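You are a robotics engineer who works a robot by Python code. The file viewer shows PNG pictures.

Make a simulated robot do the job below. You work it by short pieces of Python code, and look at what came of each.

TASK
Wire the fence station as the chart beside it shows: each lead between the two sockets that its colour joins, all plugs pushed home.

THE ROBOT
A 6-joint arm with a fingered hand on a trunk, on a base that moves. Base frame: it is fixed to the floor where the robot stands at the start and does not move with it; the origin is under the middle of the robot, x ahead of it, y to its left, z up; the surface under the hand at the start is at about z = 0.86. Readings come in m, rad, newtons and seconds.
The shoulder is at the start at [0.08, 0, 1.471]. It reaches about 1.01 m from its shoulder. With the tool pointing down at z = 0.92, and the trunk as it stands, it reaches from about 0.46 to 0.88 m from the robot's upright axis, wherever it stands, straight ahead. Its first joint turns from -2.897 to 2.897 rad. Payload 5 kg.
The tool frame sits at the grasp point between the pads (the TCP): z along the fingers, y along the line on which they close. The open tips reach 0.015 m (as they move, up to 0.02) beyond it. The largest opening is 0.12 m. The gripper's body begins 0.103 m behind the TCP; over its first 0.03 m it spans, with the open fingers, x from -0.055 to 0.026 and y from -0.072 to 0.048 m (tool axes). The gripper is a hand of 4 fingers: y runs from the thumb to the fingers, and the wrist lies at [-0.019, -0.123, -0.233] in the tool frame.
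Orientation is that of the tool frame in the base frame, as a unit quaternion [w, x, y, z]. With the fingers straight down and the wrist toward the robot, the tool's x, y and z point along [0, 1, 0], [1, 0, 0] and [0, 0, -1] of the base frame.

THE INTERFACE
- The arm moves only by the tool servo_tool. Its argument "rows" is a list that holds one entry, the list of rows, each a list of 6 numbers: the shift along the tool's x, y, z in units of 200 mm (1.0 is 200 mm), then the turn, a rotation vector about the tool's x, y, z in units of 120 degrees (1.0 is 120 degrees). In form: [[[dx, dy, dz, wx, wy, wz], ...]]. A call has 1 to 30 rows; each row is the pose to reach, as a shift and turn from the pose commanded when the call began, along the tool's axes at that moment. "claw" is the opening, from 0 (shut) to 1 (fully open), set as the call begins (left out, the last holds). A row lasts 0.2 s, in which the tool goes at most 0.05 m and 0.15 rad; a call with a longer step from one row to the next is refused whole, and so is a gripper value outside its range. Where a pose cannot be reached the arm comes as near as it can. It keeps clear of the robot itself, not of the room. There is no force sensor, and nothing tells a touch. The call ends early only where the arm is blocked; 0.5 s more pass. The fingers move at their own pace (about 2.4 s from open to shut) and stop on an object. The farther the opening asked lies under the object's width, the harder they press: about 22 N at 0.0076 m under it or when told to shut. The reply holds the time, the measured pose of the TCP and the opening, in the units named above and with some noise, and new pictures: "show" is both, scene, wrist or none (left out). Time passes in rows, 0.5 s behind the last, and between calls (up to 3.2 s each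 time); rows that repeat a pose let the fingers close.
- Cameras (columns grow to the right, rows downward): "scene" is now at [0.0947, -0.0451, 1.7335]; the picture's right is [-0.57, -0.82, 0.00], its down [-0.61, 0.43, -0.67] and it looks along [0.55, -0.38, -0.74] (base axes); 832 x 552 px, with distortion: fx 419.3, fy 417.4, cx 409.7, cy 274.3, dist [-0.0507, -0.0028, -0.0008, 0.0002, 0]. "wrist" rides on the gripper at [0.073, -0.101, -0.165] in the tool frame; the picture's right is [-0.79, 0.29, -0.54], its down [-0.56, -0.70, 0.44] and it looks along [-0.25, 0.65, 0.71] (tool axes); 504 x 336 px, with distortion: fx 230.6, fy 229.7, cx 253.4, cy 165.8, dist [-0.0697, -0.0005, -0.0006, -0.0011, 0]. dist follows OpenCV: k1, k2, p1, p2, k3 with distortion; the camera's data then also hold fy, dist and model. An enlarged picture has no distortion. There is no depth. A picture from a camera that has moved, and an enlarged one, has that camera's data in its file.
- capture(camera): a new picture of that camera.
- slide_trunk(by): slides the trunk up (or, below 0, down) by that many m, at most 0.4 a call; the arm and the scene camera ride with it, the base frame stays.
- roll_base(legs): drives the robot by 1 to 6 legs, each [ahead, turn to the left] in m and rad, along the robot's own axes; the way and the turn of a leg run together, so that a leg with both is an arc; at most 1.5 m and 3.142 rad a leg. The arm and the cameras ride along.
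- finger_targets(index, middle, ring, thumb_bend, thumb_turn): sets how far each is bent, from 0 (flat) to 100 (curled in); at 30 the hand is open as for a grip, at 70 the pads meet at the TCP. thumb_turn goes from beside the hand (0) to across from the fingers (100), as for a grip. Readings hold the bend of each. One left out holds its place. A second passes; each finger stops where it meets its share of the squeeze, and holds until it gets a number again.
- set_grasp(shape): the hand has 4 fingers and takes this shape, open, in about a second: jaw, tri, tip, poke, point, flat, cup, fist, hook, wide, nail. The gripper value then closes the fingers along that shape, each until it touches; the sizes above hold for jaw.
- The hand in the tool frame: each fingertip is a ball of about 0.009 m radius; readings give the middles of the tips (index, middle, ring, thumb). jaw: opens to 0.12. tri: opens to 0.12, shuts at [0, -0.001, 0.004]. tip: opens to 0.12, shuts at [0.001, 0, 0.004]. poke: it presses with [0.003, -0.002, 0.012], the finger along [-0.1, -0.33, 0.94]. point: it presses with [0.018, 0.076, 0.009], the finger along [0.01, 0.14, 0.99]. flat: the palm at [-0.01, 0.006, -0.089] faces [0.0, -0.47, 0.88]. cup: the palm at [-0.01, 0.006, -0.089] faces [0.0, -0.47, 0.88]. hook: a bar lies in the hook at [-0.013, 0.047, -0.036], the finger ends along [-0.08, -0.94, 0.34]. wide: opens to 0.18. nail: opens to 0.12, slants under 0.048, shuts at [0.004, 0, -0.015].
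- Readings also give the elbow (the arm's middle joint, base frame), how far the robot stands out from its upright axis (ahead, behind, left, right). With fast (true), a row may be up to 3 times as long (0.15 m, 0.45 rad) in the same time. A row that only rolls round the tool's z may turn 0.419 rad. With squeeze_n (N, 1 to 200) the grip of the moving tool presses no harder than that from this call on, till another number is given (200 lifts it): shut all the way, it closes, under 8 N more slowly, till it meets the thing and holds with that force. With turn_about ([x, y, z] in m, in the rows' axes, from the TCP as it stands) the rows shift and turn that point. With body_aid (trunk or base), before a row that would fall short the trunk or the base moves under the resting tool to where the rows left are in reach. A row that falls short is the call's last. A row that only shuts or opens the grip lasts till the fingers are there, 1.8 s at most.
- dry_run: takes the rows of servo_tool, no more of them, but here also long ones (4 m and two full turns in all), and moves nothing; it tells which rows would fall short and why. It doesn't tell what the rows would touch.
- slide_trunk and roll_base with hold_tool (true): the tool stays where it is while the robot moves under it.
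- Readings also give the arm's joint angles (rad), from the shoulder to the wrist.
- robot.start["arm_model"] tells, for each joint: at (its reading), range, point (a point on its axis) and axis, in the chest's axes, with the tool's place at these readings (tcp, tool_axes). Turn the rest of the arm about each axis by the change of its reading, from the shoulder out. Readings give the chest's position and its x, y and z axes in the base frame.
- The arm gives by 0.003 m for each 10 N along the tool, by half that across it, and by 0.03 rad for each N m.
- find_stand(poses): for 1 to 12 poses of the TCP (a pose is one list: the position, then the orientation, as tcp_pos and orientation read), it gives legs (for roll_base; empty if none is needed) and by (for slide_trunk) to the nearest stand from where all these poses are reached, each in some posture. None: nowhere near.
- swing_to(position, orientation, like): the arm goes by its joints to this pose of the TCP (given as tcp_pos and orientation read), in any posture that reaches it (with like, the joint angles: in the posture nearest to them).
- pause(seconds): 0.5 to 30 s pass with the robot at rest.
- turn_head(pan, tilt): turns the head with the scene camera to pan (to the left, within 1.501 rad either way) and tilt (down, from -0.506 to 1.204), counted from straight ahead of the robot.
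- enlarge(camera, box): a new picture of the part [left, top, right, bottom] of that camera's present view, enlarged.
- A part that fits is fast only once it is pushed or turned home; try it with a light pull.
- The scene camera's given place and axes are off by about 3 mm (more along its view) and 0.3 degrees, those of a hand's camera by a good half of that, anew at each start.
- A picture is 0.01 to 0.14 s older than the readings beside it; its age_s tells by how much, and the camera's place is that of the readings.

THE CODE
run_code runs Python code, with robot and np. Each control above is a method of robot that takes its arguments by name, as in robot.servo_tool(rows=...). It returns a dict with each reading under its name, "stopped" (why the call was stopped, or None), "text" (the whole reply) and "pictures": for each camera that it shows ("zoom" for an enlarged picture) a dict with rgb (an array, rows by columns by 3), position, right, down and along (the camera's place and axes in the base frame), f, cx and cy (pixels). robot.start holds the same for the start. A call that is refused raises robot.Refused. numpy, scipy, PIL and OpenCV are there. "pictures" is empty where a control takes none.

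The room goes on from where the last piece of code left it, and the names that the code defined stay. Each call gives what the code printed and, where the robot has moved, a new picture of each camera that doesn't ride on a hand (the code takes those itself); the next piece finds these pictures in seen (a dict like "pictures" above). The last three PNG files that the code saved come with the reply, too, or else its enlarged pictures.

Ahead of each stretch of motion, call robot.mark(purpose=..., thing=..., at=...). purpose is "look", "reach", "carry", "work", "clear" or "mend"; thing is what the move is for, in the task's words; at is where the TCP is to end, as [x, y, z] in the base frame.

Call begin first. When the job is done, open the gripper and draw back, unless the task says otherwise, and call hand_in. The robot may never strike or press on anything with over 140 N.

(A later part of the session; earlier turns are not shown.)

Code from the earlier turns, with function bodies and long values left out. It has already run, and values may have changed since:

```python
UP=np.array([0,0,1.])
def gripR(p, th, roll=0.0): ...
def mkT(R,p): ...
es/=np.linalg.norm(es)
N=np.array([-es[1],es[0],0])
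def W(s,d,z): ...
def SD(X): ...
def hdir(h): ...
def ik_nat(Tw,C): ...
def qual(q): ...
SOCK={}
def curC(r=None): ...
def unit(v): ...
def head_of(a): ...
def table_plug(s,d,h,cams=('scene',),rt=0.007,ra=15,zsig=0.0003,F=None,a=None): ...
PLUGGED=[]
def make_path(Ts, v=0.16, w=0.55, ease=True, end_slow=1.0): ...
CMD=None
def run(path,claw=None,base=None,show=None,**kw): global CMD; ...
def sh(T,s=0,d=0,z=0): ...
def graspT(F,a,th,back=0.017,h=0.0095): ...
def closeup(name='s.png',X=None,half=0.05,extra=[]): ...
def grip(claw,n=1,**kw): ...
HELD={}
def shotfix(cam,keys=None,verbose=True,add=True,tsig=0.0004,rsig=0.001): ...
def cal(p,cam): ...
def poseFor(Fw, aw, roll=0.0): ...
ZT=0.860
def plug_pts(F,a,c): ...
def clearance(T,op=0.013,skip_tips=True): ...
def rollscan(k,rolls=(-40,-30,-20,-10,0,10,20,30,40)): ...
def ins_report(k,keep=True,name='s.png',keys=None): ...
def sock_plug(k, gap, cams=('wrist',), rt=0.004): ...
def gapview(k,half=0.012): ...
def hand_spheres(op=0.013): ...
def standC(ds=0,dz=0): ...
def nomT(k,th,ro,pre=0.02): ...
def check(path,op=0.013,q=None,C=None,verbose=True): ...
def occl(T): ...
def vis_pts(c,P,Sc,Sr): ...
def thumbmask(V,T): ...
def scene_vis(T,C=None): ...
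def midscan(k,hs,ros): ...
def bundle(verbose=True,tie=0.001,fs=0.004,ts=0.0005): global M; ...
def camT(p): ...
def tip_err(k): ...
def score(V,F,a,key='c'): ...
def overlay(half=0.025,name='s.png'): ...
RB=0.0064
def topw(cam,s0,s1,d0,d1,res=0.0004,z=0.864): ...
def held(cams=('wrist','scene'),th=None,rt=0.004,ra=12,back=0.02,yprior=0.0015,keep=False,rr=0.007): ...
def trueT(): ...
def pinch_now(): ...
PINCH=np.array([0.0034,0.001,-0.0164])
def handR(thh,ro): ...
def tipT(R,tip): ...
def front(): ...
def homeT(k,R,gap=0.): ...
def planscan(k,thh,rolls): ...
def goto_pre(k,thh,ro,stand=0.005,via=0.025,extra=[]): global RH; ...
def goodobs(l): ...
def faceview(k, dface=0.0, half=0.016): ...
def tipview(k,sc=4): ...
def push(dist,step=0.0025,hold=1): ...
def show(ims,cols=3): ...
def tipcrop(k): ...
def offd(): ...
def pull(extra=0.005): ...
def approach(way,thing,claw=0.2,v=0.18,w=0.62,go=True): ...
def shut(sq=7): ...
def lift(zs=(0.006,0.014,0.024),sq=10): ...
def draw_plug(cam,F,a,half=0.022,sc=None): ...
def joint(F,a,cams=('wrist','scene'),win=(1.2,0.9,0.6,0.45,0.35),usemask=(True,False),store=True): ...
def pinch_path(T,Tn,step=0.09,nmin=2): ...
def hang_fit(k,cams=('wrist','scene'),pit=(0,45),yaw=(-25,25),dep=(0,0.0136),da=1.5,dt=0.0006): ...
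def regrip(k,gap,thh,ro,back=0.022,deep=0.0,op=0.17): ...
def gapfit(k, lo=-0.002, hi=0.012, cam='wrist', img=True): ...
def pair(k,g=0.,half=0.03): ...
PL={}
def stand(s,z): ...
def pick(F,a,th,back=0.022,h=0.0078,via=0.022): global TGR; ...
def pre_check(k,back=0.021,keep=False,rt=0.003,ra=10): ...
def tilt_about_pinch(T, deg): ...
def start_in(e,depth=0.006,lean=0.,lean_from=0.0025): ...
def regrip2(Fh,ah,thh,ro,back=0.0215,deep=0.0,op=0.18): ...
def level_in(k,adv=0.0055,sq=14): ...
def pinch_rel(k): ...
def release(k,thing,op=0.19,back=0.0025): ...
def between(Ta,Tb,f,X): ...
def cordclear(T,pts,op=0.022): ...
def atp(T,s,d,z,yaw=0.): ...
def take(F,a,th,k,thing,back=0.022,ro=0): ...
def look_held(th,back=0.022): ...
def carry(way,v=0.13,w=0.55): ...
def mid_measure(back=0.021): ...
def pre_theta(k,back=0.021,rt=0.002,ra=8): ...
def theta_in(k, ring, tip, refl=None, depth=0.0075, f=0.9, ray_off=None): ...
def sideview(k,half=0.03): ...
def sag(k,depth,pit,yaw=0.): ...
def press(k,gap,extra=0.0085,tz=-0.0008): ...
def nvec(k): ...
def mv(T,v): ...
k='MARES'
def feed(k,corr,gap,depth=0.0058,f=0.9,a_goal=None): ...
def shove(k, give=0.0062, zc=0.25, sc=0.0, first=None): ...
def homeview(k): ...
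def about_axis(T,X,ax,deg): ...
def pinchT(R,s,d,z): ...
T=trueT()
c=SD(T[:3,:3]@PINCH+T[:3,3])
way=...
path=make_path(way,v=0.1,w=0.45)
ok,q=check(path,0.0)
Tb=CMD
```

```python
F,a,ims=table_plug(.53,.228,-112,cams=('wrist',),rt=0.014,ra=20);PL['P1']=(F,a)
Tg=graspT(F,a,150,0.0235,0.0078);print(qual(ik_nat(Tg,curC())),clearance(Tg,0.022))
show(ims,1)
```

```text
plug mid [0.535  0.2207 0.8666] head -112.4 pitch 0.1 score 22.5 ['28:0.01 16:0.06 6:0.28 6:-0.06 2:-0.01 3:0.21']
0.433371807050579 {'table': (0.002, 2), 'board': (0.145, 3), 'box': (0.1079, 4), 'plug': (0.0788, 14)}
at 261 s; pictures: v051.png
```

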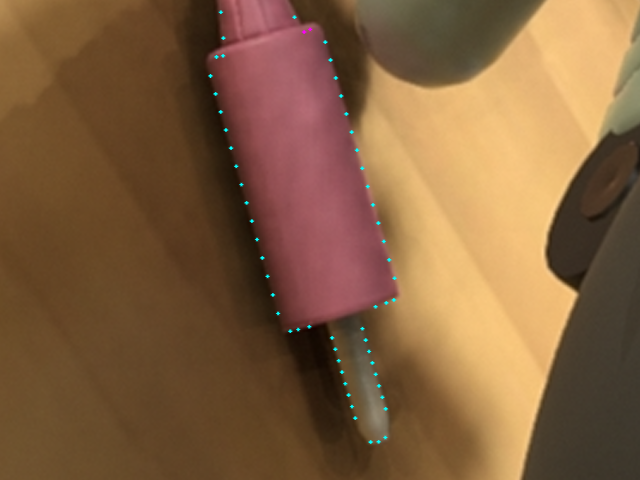

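```python
T=trueT();Th=sh(Tg,z=0.026)
path=make_path([T,between(T,Th,0.45,(T[:3,3]+Th[:3,3])/2+0.012*UP),Th],v=0.1,w=0.6);ok,q=check(path,0.024)
robot.mark(purpose='mend',thing='pink lead plug, pick up again',at=Tg[:3,3].tolist())
r=run(path,base=T,claw=0.185)
F,a,ims=table_plug(0,0,0,cams=('wrist',),rt=0.003,ra=5,F=F,a=a)
if take(F,a,150,k,'pink lead plug to MARES',back=0.0235,ro=-24):
    F,a=look_held(151,0.023)
```

```text
rows 10 ik err 0.0001 margin 0.37 elbow 1.64 step 0.13 forearm 0.076 q [-1.62  0.5   1.64 -0.66 -1.62  0.04] {'table': (0.028, 2, 9), 'board': (0.1444, 3, 9), 'box': (0.1024, 3, 9), 'plug': (0.0745, 10, 9)}
t 263.6 stop None tcp [0.5364 0.2224 0.8826] open 0.0222 q [-1.614, 0.504, 0.0, 1.642, -0.66, -1.63, 0.035]
  off cmd (s,d,z mm) [-0.6 -0.2  1.3] rot mrad [-0.1  3.2  0.9] tips [0.0042, 0.0198, -0.015] [0.003, -0.0219, -0.0161] bend [72.0, 93.0, 95.0, 48.0, 100.0]
plug mid [0.5348 0.2207 0.8667] head -112.1 pitch -0.4 score 12.6 ['26:0.05 0:0.00 5:0.22 0:0.00 4:-0.03 1:0.06']
rows 3 ik err 0.0001 margin 0.39 elbow 1.60 step 0.03 forearm 0.064 q [-1.61  0.47  1.6  -0.66 -1.57  0.07] {'table': (0.002, 2, 2), 'board': (0.1445, 3, 0), 'box': (0.1039, 3, 0), 'plug': (0.0754, 10, 0)}
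t 264.7 stop None tcp [0.5382 0.2209 0.8588] open 0.0227 q [-1.611, 0.478, 0.0, 1.609, -0.651, -1.574, 0.063]
  off cmd (s,d,z mm) [ 1.3 -1.7  3.5] rot mrad [-2.7  5.8 -1.1] tips [0.0043, 0.0203, -0.0163] [0.0032, -0.0205, -0.0174] bend [72.0, 93.0, 95.0, 48.0, 100.0]
 tips [array([0.5349, 0.1977, 0.0109]), array([0.52  , 0.2357, 0.0123])]
 pinch height 11.4
t 265.8 stop None tcp [0.5387 0.2196 0.86  ] open 0.0086 q [-1.611, 0.478, 0.0, 1.611, -0.651, -1.573, 0.065]
  tips [0.005, 0.0127, -0.0153] [0.0031, -0.0148, -0.0156] bend [74.0, 93.0, 95.0, 48.0, 100.0]
 tips apart 27.6
t 266.8 stop None tcp [0.5376 0.2214 0.8788] open 0.0081 q [-1.611, 0.497, 0.0, 1.642, -0.651, -1.618, 0.028]
  off cmd (s,d,z mm) [ 0.7 -1.2 -0.5] rot mrad [ 0.3  3.5 -3.8] tips [0.0054, 0.0117, -0.0146] [0.0032, -0.0147, -0.0173] bend [74.0, 99.0, 100.0, 48.0, 100.0]
 held tip [-27.1   1.9   5.6] a [-0.877  0.01   0.48 ] theta 151.3 front 24.2 off axis [1.8 0.1 3.4] a.y -0.014 tips 26.6 ['16:-0.01 0:0.00 5:0.09 3:0.01 4:0.00 0:0.00']
at 267 s; pictures: scene, v052.png
```

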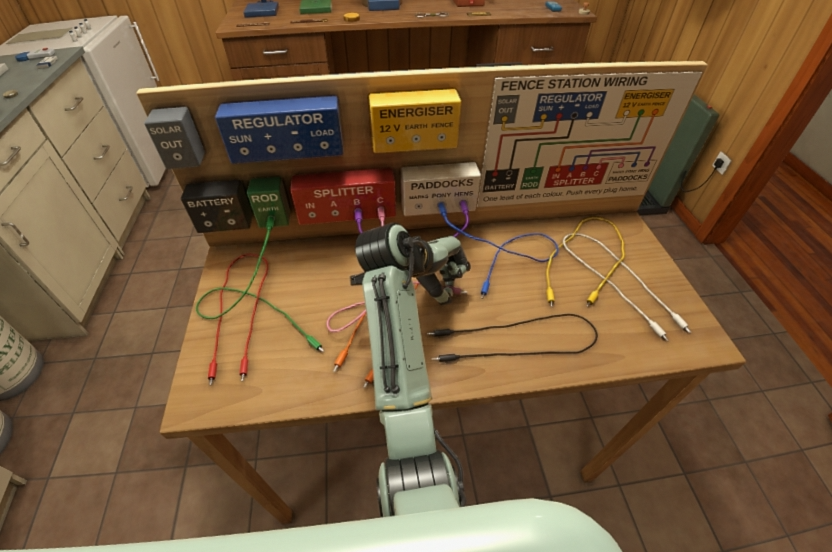

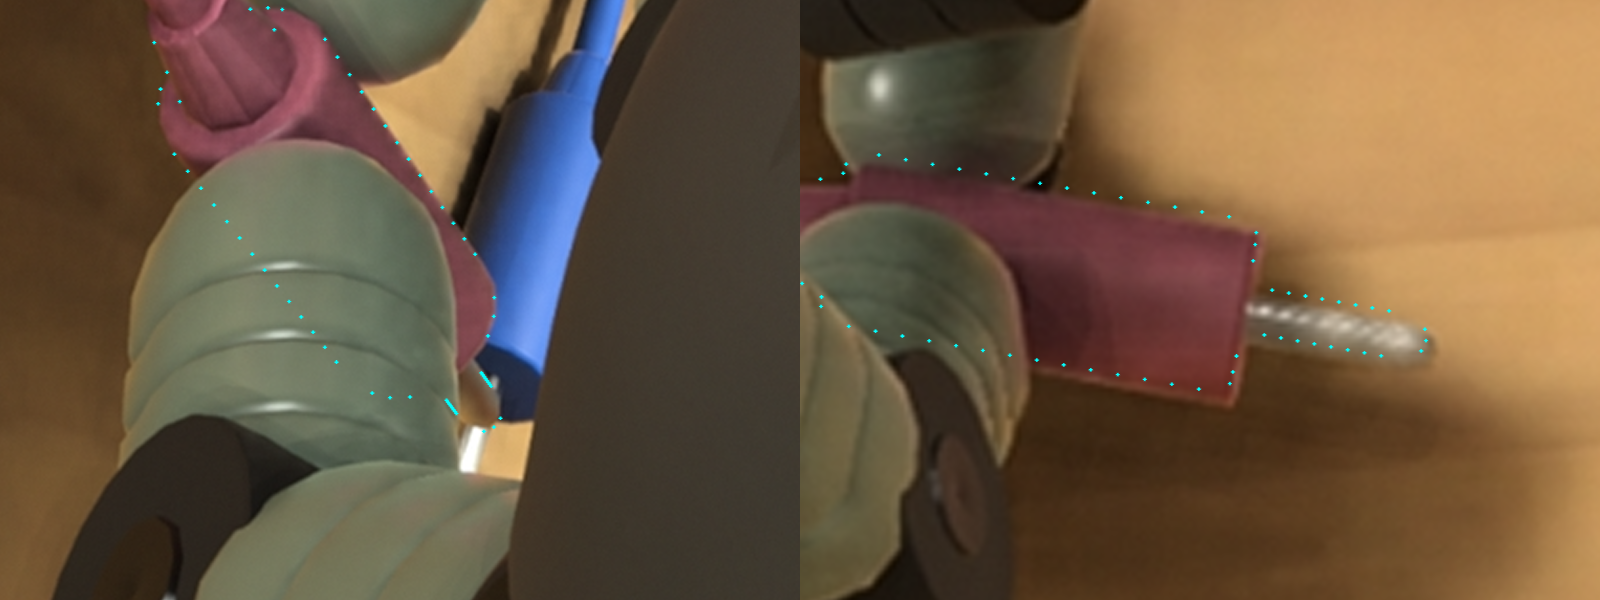

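```python
E1=poseFor(W(0.53,0.19,0.945),hdir(-85),-3);E2=poseFor(W(0.495,0.122,0.98),hdir(-28),-16)
HELD['F']=HELD['F']+np.array([-0.0005,0,-0.0008])
def goto_pre(k,thh,ro,stand=0.005,via=0.025,extra=[],v=0.14,w=0.6):
    global RH
    RH=handR(thh,ro);T1=tipT(RH,SOCK[k]-via*N);T2=tipT(RH,SOCK[k]-stand*N)
    T=trueT();path=make_path([T]+extra+[T1,T2],end_slow=1.5,v=v,w=w);ok,q=check(path,0.008)
    if ok: r=run(path,base=T)
    return ok
ok=goto_pre(k,153,-22,stand=0.007,via=0.025,extra=[E1,E2])
e=pre_check(k,back=0.024,keep=True)
```

```text
rows 21 ik err 0.0001 margin 0.21 elbow 1.14 step 0.11 forearm 0.076 q [-1.42  0.95  1.14  0.35 -1.73 -1.83] {'table': (0.0296, 2, 0), 'board': (0.0577, 7, 20), 'box': (0.0124, 7, 20), 'plug': (0.0169, 11, 20)}
t 271.5 stop None tcp [0.4935 0.0817 0.9626] open 0.0059 q [-1.419, 0.958, 0.0, 1.126, 0.347, -1.73, -1.838]
  off cmd (s,d,z mm) [ 1.1 -2.  -0.7] rot mrad [ 4.7  4.  -2.7] tips [0.0048, 0.012, -0.0142] [0.0025, -0.0143, -0.0153] bend [74.0, 100.0, 100.0, 48.0, 100.0]
 fix wrist ['B+', 'B-', 'IN'] [ 0.19  0.45  0.43 -0.07  0.27 -0.25] rms 0.03
 held tip [-26.8   1.7   4.7] a [-0.889  0.013  0.457] theta 152.8 front 22.3 off axis [ 1.5 -0.7  3. ] a.y -0.045 tips 26.4 ['14:-0.00 0:0.00 5:0.03 3:0.03 4:0.02 0:0.00']
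 tip - socket (s,d,z) mm [4.2  4.74 1.12] axis: right 0.1 up -0.4 deg
at 271 s; pictures: scene, v053.png
```

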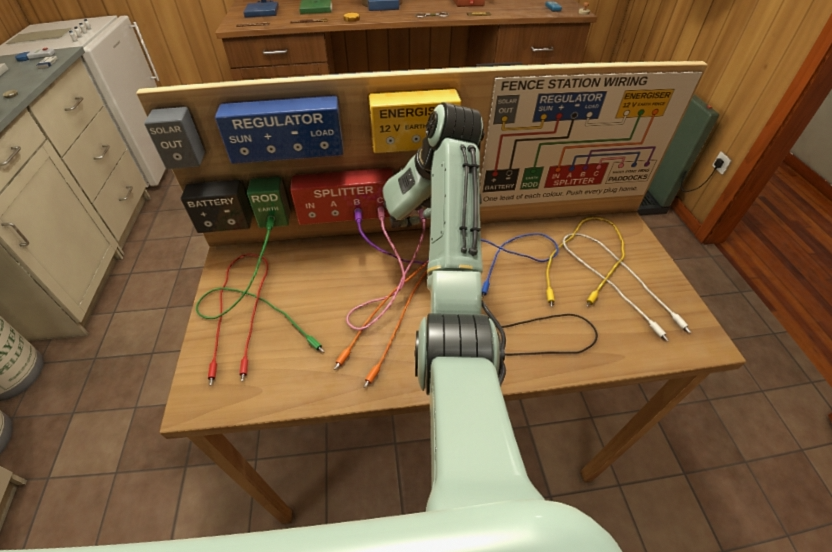

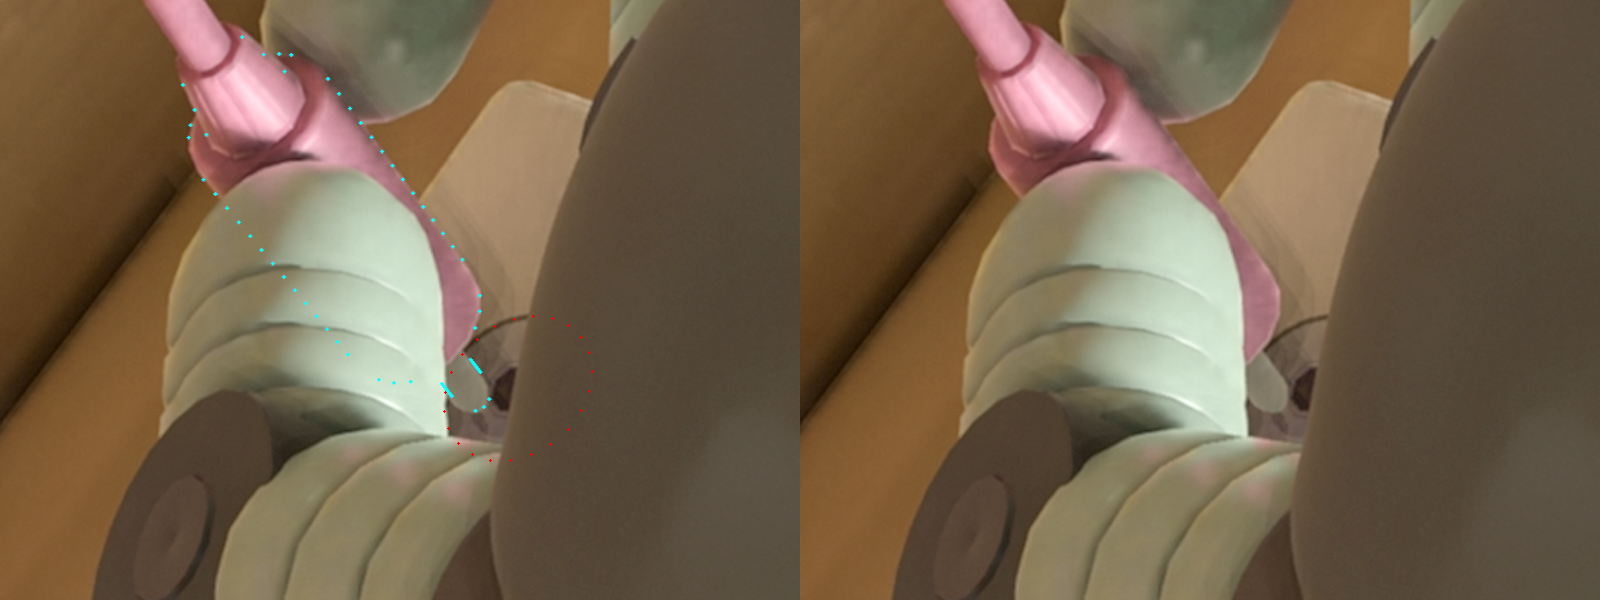

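```python
feed(k,-e[0]*es-(e[2]+0.0002)*UP,e[1],depth=0.0022)
e0=pinch_rel(k);im0=pair(k,0.0114)
r=grip(0.0,n=1,squeeze_n=16);print(pinch_now(),e0*1e3)
shotfix('wrist',add=False,tsig=0.001,verbose=False)
show([im0[0],pair(k,0.0114)[0]],2)
```

```text
rows 5 ik err 0.0000 margin 0.28 elbow 1.11 step 0.02 forearm 0.146 q [-1.43  0.96  1.11  0.35 -1.71 -1.84] {'table': (0.0964, 2, 1), 'board': (0.051, 7, 4), 'box': (0.0051, 7, 4), 'plug': (0.0115, 3, 4)}
t 272.8 stop None tcp [0.4897 0.0764 0.963 ] open 0.0068 q [-1.426, 0.965, 0.0, 1.105, 0.344, -1.705, -1.838]
  off cmd (s,d,z mm) [ 1.5 -0.4  1.2] rot mrad [7.  0.2 1.7] tips [0.0048, 0.012, -0.0142] [0.0032, -0.0152, -0.0155] bend [74.0, 99.0, 100.0, 48.0, 100.0]
t 273.5 stop None tcp [0.4899 0.0761 0.963 ] open 0.0062 q [-1.426, 0.965, 0.0, 1.105, 0.344, -1.705, -1.838]
  tips [0.0048, 0.012, -0.0142] [0.0032, -0.0152, -0.0155] bend [74.0, 100.0, 100.0, 48.0, 100.0]
(array([ 0.004 ,  0.0014, -0.0149]), array([0.0587, 0.9971, 0.0477]), np.float64(0.027278013124126182)) [-2.4372 34.7287  4.3221]
at 273 s; pictures: scene, v054.png
```

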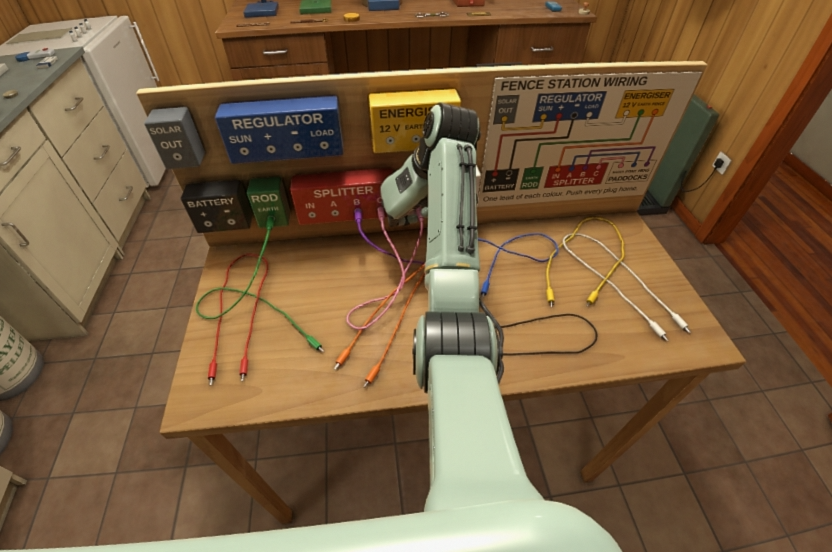

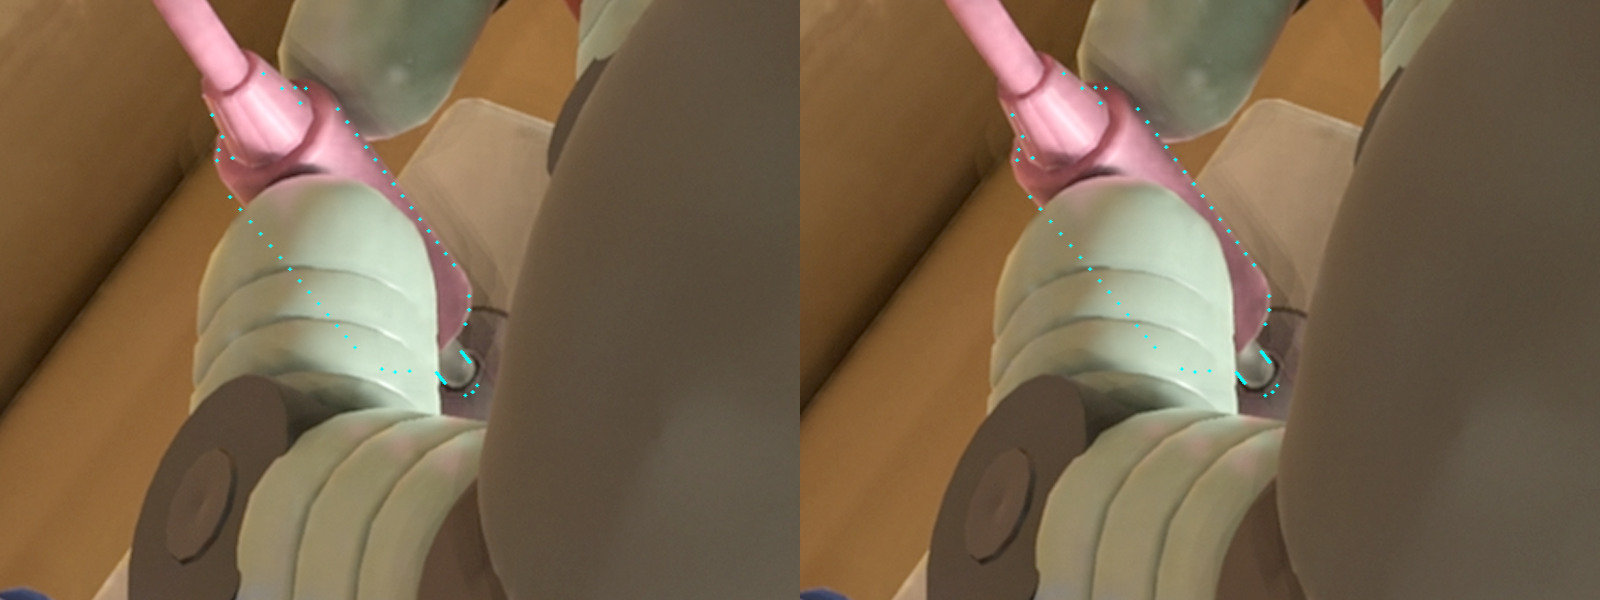

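```python
Tb=CMD;w_=unit(Tb[:3,2]-N*(Tb[:3,2]@N))
r=run([mv(sh(Tb,d=-x),w_*0.3*max(x-0.001,0)) for x in(0.0015,0.003,0.0042,0.0054)],base=CMD)
print(pinch_rel(k)*1e3,pinch_now());shotfix('scene',add=False,verbose=False)
Fh,ah,t=hang_fit(k,pit=(-2,12),yaw=(-4,6),dep=(0.002,0.007),da=1.0,dt=0.0005)
im1,V1,A1=draw_plug('wrist',Fh,ah,0.03);im2,V2,A2=draw_plug('scene',Fh,ah,0.03);show([im1,im2],2)
```

```text
t 274.6 stop None tcp [0.4905 0.072  0.962 ] open 0.0062 q [-1.426, 0.977, 0.0, 1.073, 0.344, -1.688, -1.847]
  off cmd (s,d,z mm) [1.8 0.7 1.4] rot mrad [ 7.9 -2.7 -2.1] tips [0.0057, 0.0121, -0.0153] [0.0032, -0.0152, -0.0155] bend [74.0, 100.0, 100.0, 48.0, 100.0]
[-1.3545 31.3528  3.9261] (array([ 0.0044,  0.0014, -0.0154]), array([0.0912, 0.9958, 0.0073]), np.float64(0.027414959419995496))
[(24.2037, 6.0, 1.0, 0.004), (23.9586, 5.0, 1.0, 0.003), (23.9313, 8.0, 0.0, 0.0045), (23.8423, 8.0, 0.0, 0.005), (23.8002, 8.0, 0.0, 0.004)]
at 275 s; pictures: scene, v055.png
```

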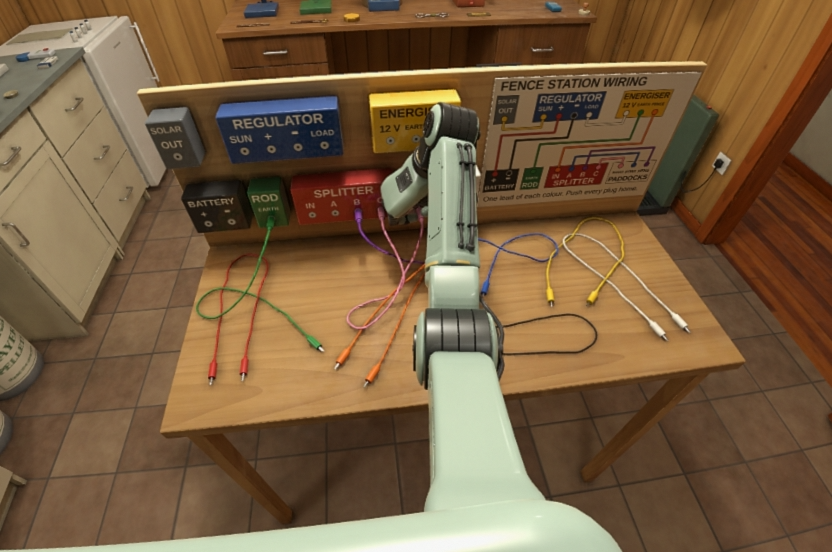

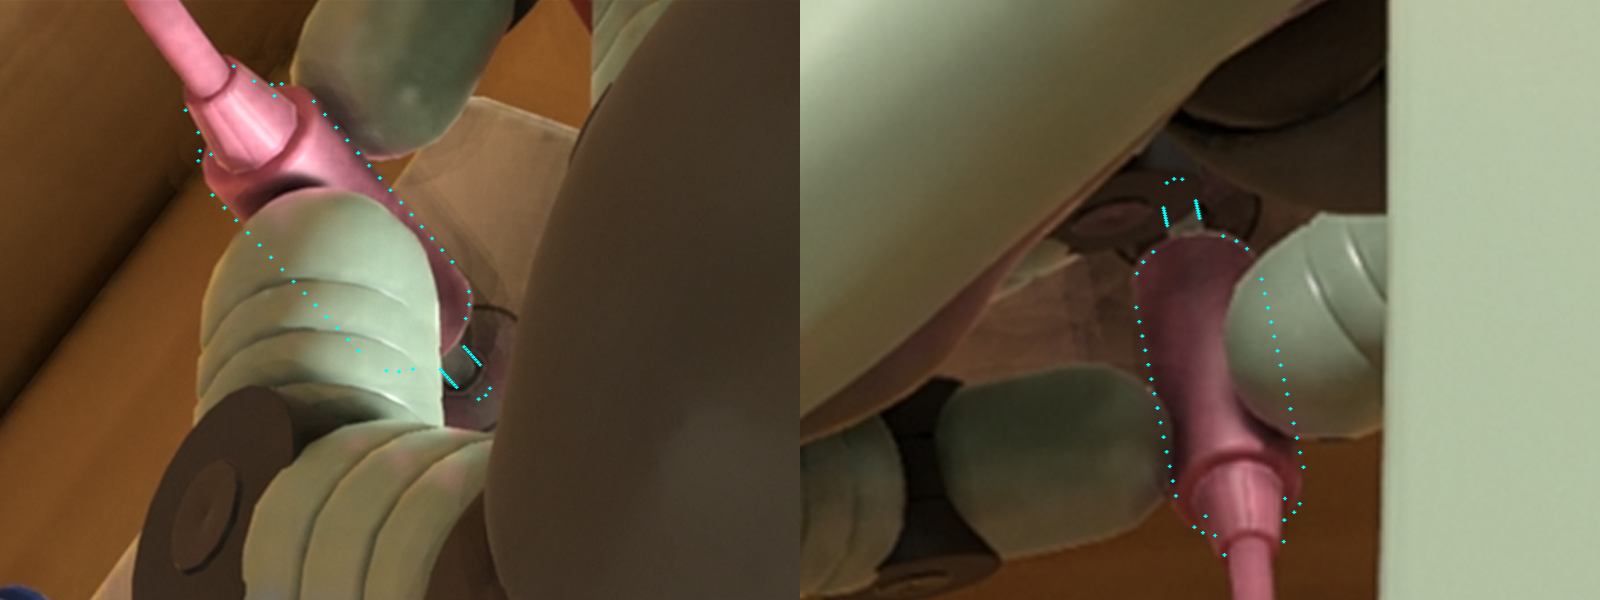

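```python
Fh,ah=sag(k,0.0038,6,1)
Tn=regrip2(Fh,ah,136,-23,back=0.0225,op=0.17)
shotfix('scene',add=False,verbose=False)
Fh,ah,t=hang_fit(k,pit=(0,12),yaw=(-5,5),dep=(0.0028,0.0048),da=1.0,dt=0.0005)
im1,V1,A1=draw_plug('wrist',Fh,ah,0.03);im2,V2,A2=draw_plug('scene',Fh,ah,0.03);show([im1,im2],2)
```

```text
rows 4 ik err 0.0000 margin 0.34 elbow 1.14 step 0.07 forearm 0.110 q [-1.39  0.81  1.32  0.44 -1.56 -2.03] {'table': (0.0859, 2, 3), 'board': (0.0485, 7, 0), 'box': (0.0035, 7, 0), 'plug': (0.0052, 11, 3)}
t 277.1 stop None tcp [0.4897 0.0676 0.9568] open 0.0205 q [-1.393, 0.799, 0.0, 1.33, 0.44, -1.56, -2.03]
  off cmd (s,d,z mm) [-3.2 -0.7 -1.8] rot mrad [-2.  -4.7  0.1] tips [0.0045, 0.0196, -0.0152] [0.0031, -0.0201, -0.0169] bend [72.0, 93.0, 95.0, 48.0, 100.0]
 pinch [-0.1 29.2 -4.1] goal [ 0.6 32.1 -3.4]
[(24.4247, 7.0, -3.0, 0.0048), (23.9558, 6.0, -2.0, 0.0038), (23.4899, 7.0, -3.0, 0.0043), (23.3864, 4.0, -1.0, 0.0033), (22.7559, 4.0, -1.0, 0.0043)]
at 277 s; pictures: scene, v056.png
```

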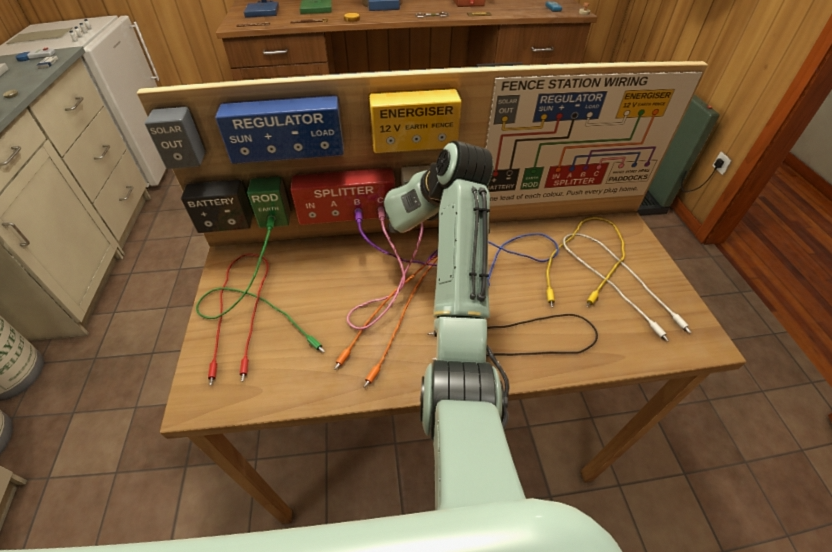

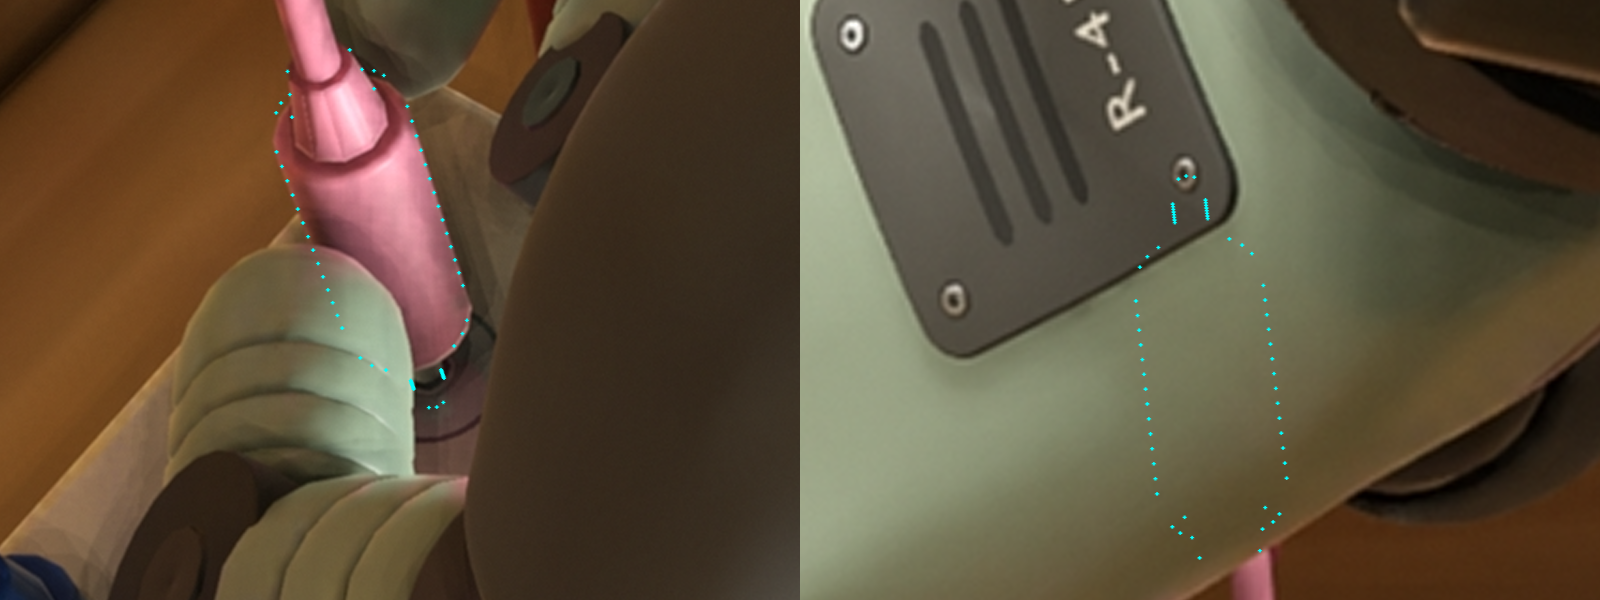

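```python
r=run([sh(CMD,d=0.0032,z=0.0013,s=-0.0004)],base=CMD)
level_in(k,adv=0.0065)
show(pair(k,0.006),2)
```

```text
t 277.7 stop None tcp [0.4904 0.0704 0.9586] open 0.0205 q [-1.393, 0.796, 0.0, 1.342, 0.44, -1.571, -2.023]
  off cmd (s,d,z mm) [-2.2 -1.1 -1.3] rot mrad [-1.2 -0.6  1. ] tips [0.0045, 0.0196, -0.0152] [0.0031, -0.0201, -0.0169] bend [72.0, 93.0, 95.0, 48.0, 100.0]
t 279.2 stop None tcp [0.4906 0.0701 0.9587] open 0.0072 q [-1.393, 0.798, 0.0, 1.342, 0.44, -1.569, -2.023]
  tips [0.0061, 0.0103, -0.0158] [0.0026, -0.0158, -0.0165] bend [75.0, 97.0, 99.0, 48.0, 100.0]
(array([ 0.0043,  0.0002, -0.0162]), array([0.1329, 0.9908, 0.0266]), np.float64(0.02634293074052316))
t 280.4 stop None tcp [0.4899 0.067  0.9589] open 0.0076 q [-1.395, 0.808, 0.0, 1.319, 0.44, -1.562, -2.025]
  off cmd (s,d,z mm) [-3.1  2.  -3.1] rot mrad [-3.4  2.   1.2] tips [0.0045, 0.0113, -0.0148] [0.0036, -0.0156, -0.0165] bend [75.0, 100.0, 100.0, 48.0, 100.0]
 pinch [ 0.1 28.7 -1.5] 0.026968685544534795
at 280 s; pictures: scene, v057.png
```

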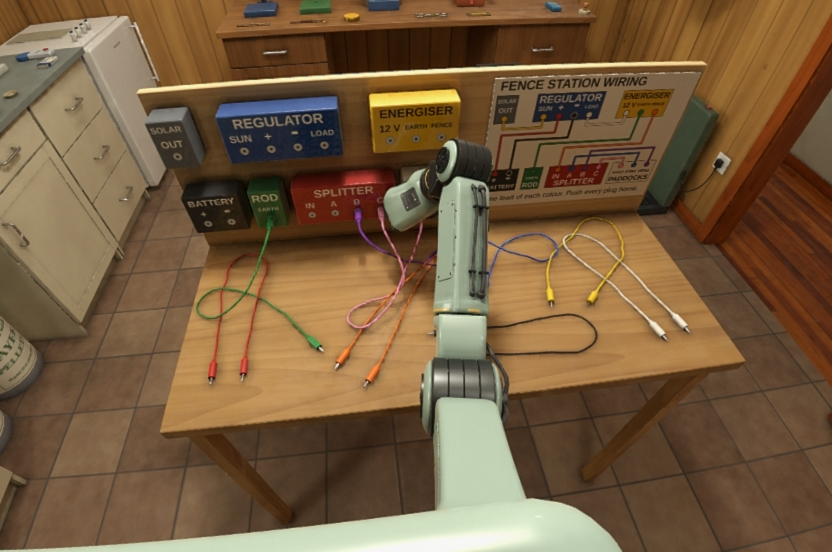

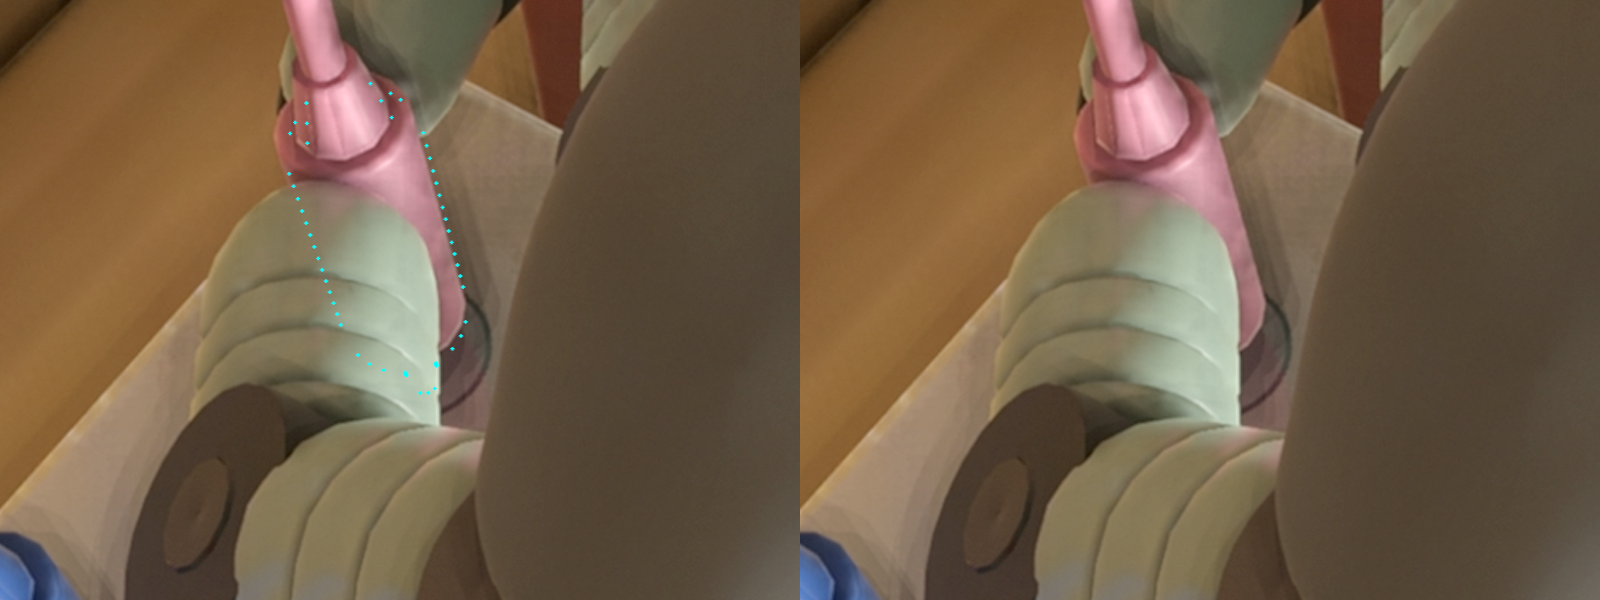

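```python
p0=pinch_rel(k);Tb=CMD;n=6
robot.mark(purpose='work',thing='pink lead plug into MARES',at=sh(Tb,d=-0.007)[:3,3].tolist())
r=run([sh(Tb,z=0.0005)]+[sh(Tb,d=-0.0145*i/n,z=0.0008) for i in list(range(1,n+1))+[n]],base=CMD,claw=0.0,squeeze_n=200)
p1=pinch_rel(k);print('pinch',p1*1e3,'moved',(p1-p0)*1e3,pinch_now()[2]);show(pair(k,0.0),2)
```

```text
t 282.1 stop None tcp [0.4906 0.0576 0.959 ] open 0.0088 q [-1.396, 0.838, 0.0, 1.26, 0.44, -1.541, -2.035]
  off cmd (s,d,z mm) [-2.4  7.2 -3.8] rot mrad [-5.6  4.6  1.4] tips [0.0065, 0.01, -0.0152] [0.0057, -0.0154, -0.0182] bend [75.0, 100.0, 100.0, 48.0, 100.0]
pinch [-0.215  19.033  -1.2639] moved [-0.2622 -9.6496  0.2645] 0.02558906016249913
at 282 s; pictures: scene, v058.png
```

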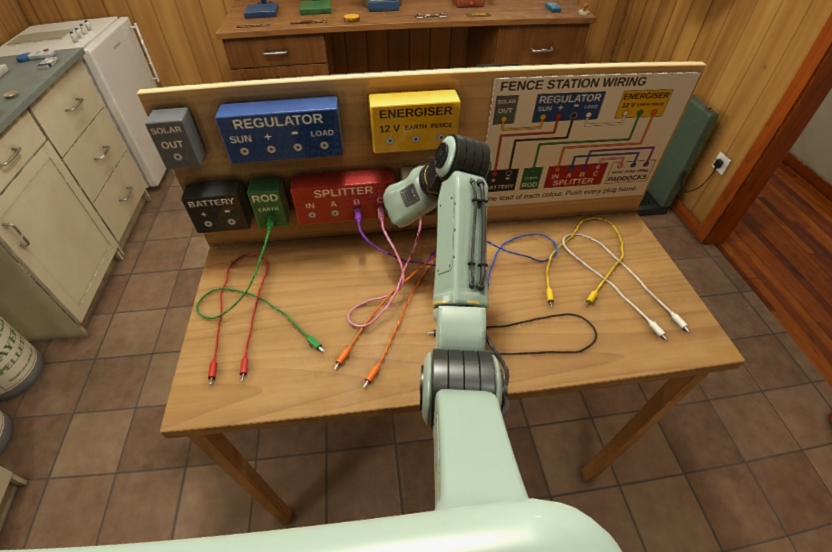

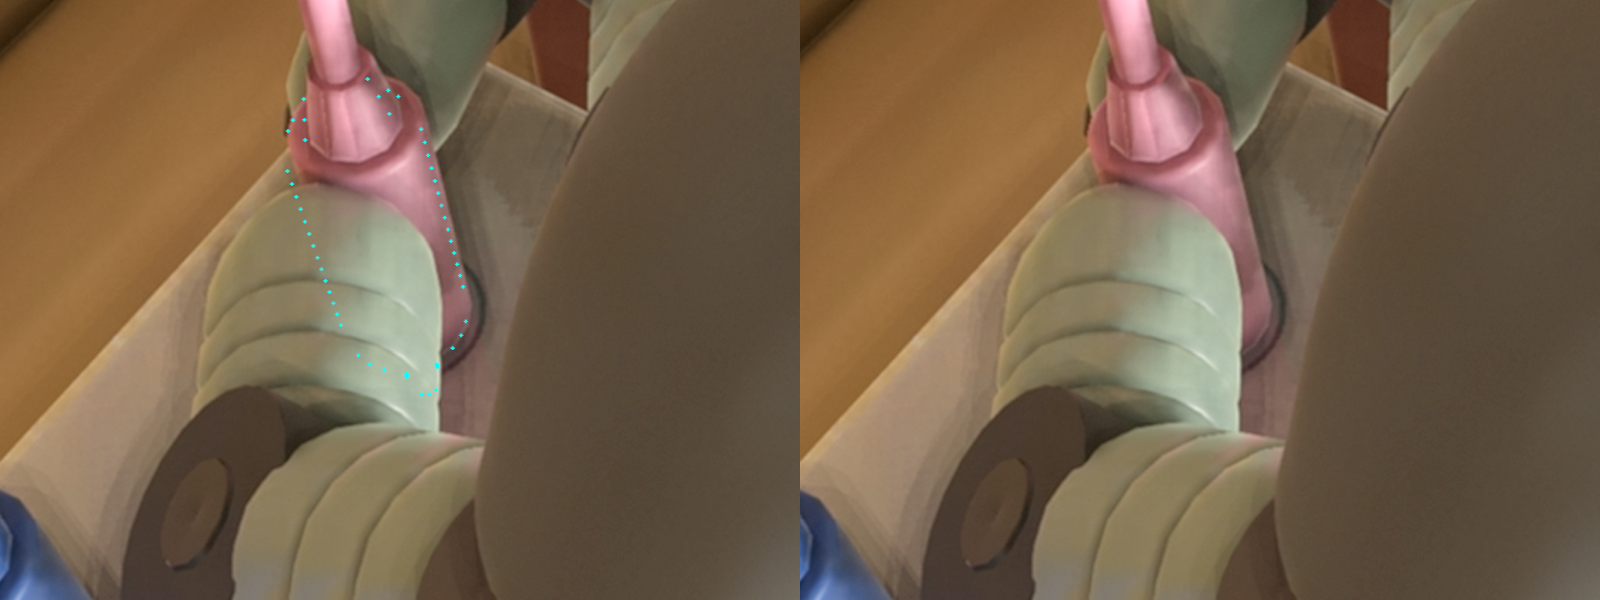

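```python
Tb=CMD
r=run([sh(Tb,d=x) for x in(0.004,0.008,0.011,0.0128)],base=CMD)
p2=pinch_rel(k);print('pinch',p2*1e3,pinch_now()[2]);show(pair(k,0.0),2)
PLUGGED.append('MARES')
shotfix('scene',add=False,verbose=False)
F,a=PL['B1'];F,a,ims=table_plug(0,0,0,rt=0.006,ra=10,F=F,a=a);PL['B1']=(F,a);h0=head_of(a)
SH0=SD(curC()[:3,:3]@[0.08,0,0]+curC()[:3,3]);SS=(.42,.5,.56,.62,.7,.8)
for dh in(0,-15,-25):
    for th in(20,27):
        a2=hdir(h0+dh);c=F-0.02*a;T=graspT(c+0.02*a2,a2,th,0.02,0.0078);cl=clearance(T,0.022);print(dh,th,{x:cl[x][0] for x in('board','box','plug')},'ik',*['%5.2f'%qual(ik_nat(T,stand(s,1.28))) for s in SS])
```

```text
t 283.3 stop None tcp [0.49   0.0595 0.9612] open 0.0061 q [-1.395, 0.824, 0.0, 1.297, 0.44, -1.553, -2.028]
  off cmd (s,d,z mm) [-3.  -3.8 -1.6] rot mrad [-2.8  0.6  3.4] tips [0.0054, 0.0112, -0.0147] [0.002, -0.0151, -0.0174] bend [75.0, 100.0, 100.0, 48.0, 100.0]
pinch [ 1.2417 22.6055  0.1978] 0.026655956182436973
plug mid [0.6102 0.2038 0.8664] head 160.4 pitch 0.0 score 8.1 ['10:-0.09 7:0.02 6:-0.10 0:0.00 1:0.05 0:0.00']
0 20 {'board': 0.087, 'box': 0.0611, 'plug': 0.0344} ik -1.00 -1.00  0.17  0.20  0.23  0.32
0 27 {'board': 0.0652, 'box': 0.0521, 'plug': 0.0306} ik -1.00 -1.00 -1.00 -1.00  0.16  0.20
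-15 20 {'board': 0.1061, 'box': 0.0663, 'plug': 0.0458} ik -1.00  0.24  0.22  0.24  0.29  0.38
-15 27 {'board': 0.1016, 'box': 0.0621, 'plug': 0.0448} ik -1.00 -1.00  0.24  0.24  0.28  0.37
-25 20 {'board': 0.1092, 'box': 0.0713, 'plug': 0.0543} ik  0.27  0.26  0.26  0.29  0.34  0.43
-25 27 {'board': 0.1053, 'box': 0.071, 'plug': 0.055} ik -1.00  0.27  0.26  0.27  0.33  0.42
at 283 s; pictures: scene, v059.png
```

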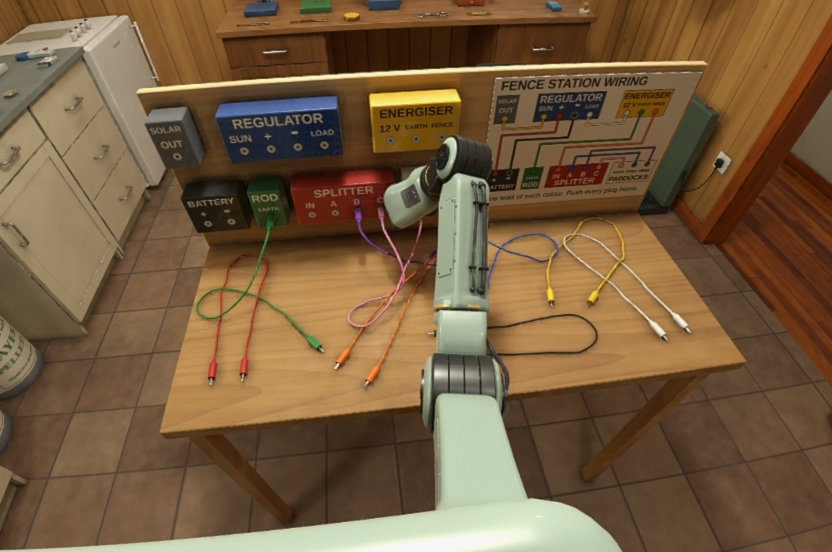

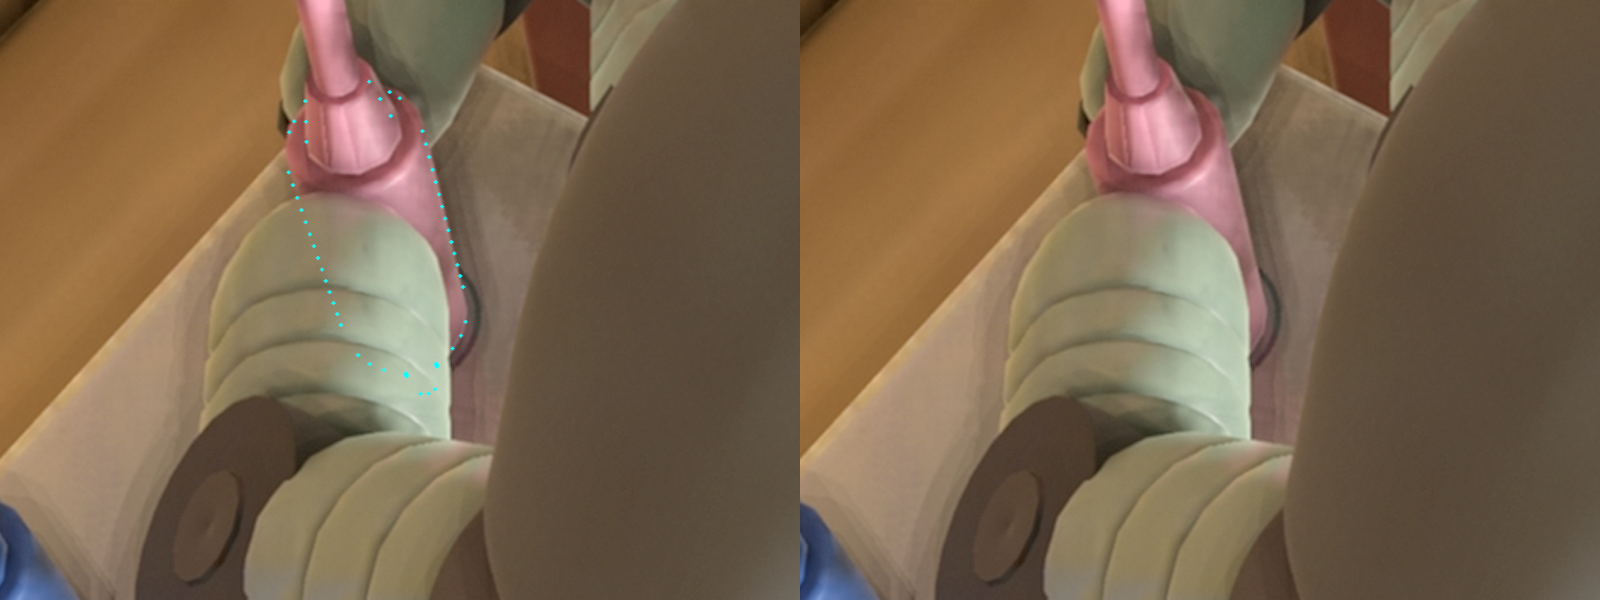

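```python
a=hdir(154);F=W(.6076,.2086,ZT+RB)+0.015*a;PL['B1']=(F,a)
def oblique(F,a,hh,th,back=0.022,h=0.0078):
    a2=hdir(hh);c=F-back*unit([a[0],a[1],0]);return graspT(c+back*a2,a2,th,back,h)
Tg=oblique(F,a,134,22);Th=sh(Tg,z=0.036);print(qual(ik_nat(Tg,curC())),qual(ik_nat(Th,curC())))
T0_,T1_=release('MARES','pink lead plug in MARES',op=0.18,back=0.003)
T2_=between(T1_,Th,0.15,sh(T1_,d=0.055,z=0.008,s=0.005)[:3,3]);T3_=between(T1_,Th,0.7,W(0.585,0.205,0.95))
path=make_path([T0_,T1_,T2_,T3_,Th],v=0.2,w=0.62);ok,q=check(path,0.024)
if ok:
    robot.mark(purpose='reach',thing='second blue lead plug',at=Tg[:3,3].tolist())
    r=run(path,base=T0_,claw=0.21)
    shotfix('scene',add=False,verbose=False)
    F,a,ims=table_plug(0,0,0,cams=('wrist',),rt=0.006,ra=12,F=F,a=a);PL['B1']=(F,a)
    closeup('s.png',F-0.015*a,0.06,ims)
```

```text
0.2517906675447889 0.22850255422964505
t 284.4 stop None tcp [0.49   0.0581 0.961 ] open 0.0243 q [-1.396, 0.826, 0.0, 1.292, 0.438, -1.55, -2.03]
  off cmd (s,d,z mm) [-3.  -2.2 -1.8] rot mrad [-1.6  0.1  0.9] tips [0.0041, 0.0199, -0.0148] [0.0029, -0.023, -0.0163] bend [72.0, 97.0, 100.0, 48.0, 100.0]
rows 17 ik err 0.0001 margin 0.05 elbow 0.68 step 0.13 forearm 0.106 q [-1.05  1.01  0.68  0.74 -1.78 -1.03] {'table': (0.0388, 2, 16), 'board': (0.0527, 7, 0), 'box': (0.0068, 7, 0), 'plug': (0.007, 3, 0)}
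t 288.1 stop None tcp [0.6077 0.2052 0.8861] open 0.0254 q [-1.056, 1.0, 0.0, 0.689, 0.745, -1.782, -1.028]
  off cmd (s,d,z mm) [-1.5  0.1 -1.2] rot mrad [-0.4  6.3 -1.1] tips [0.0038, 0.0217, -0.0158] [0.0029, -0.023, -0.0163] bend [72.0, 93.0, 95.0, 48.0, 100.0]
plug mid [0.6072 0.2078 0.8664] head 154.3 pitch -0.1 score 19.2 ['15:0.07 10:-0.09 5:-0.02 6:-0.06 2:-0.21 1:-0.06']
at 288 s; pictures: scene, s.png
```

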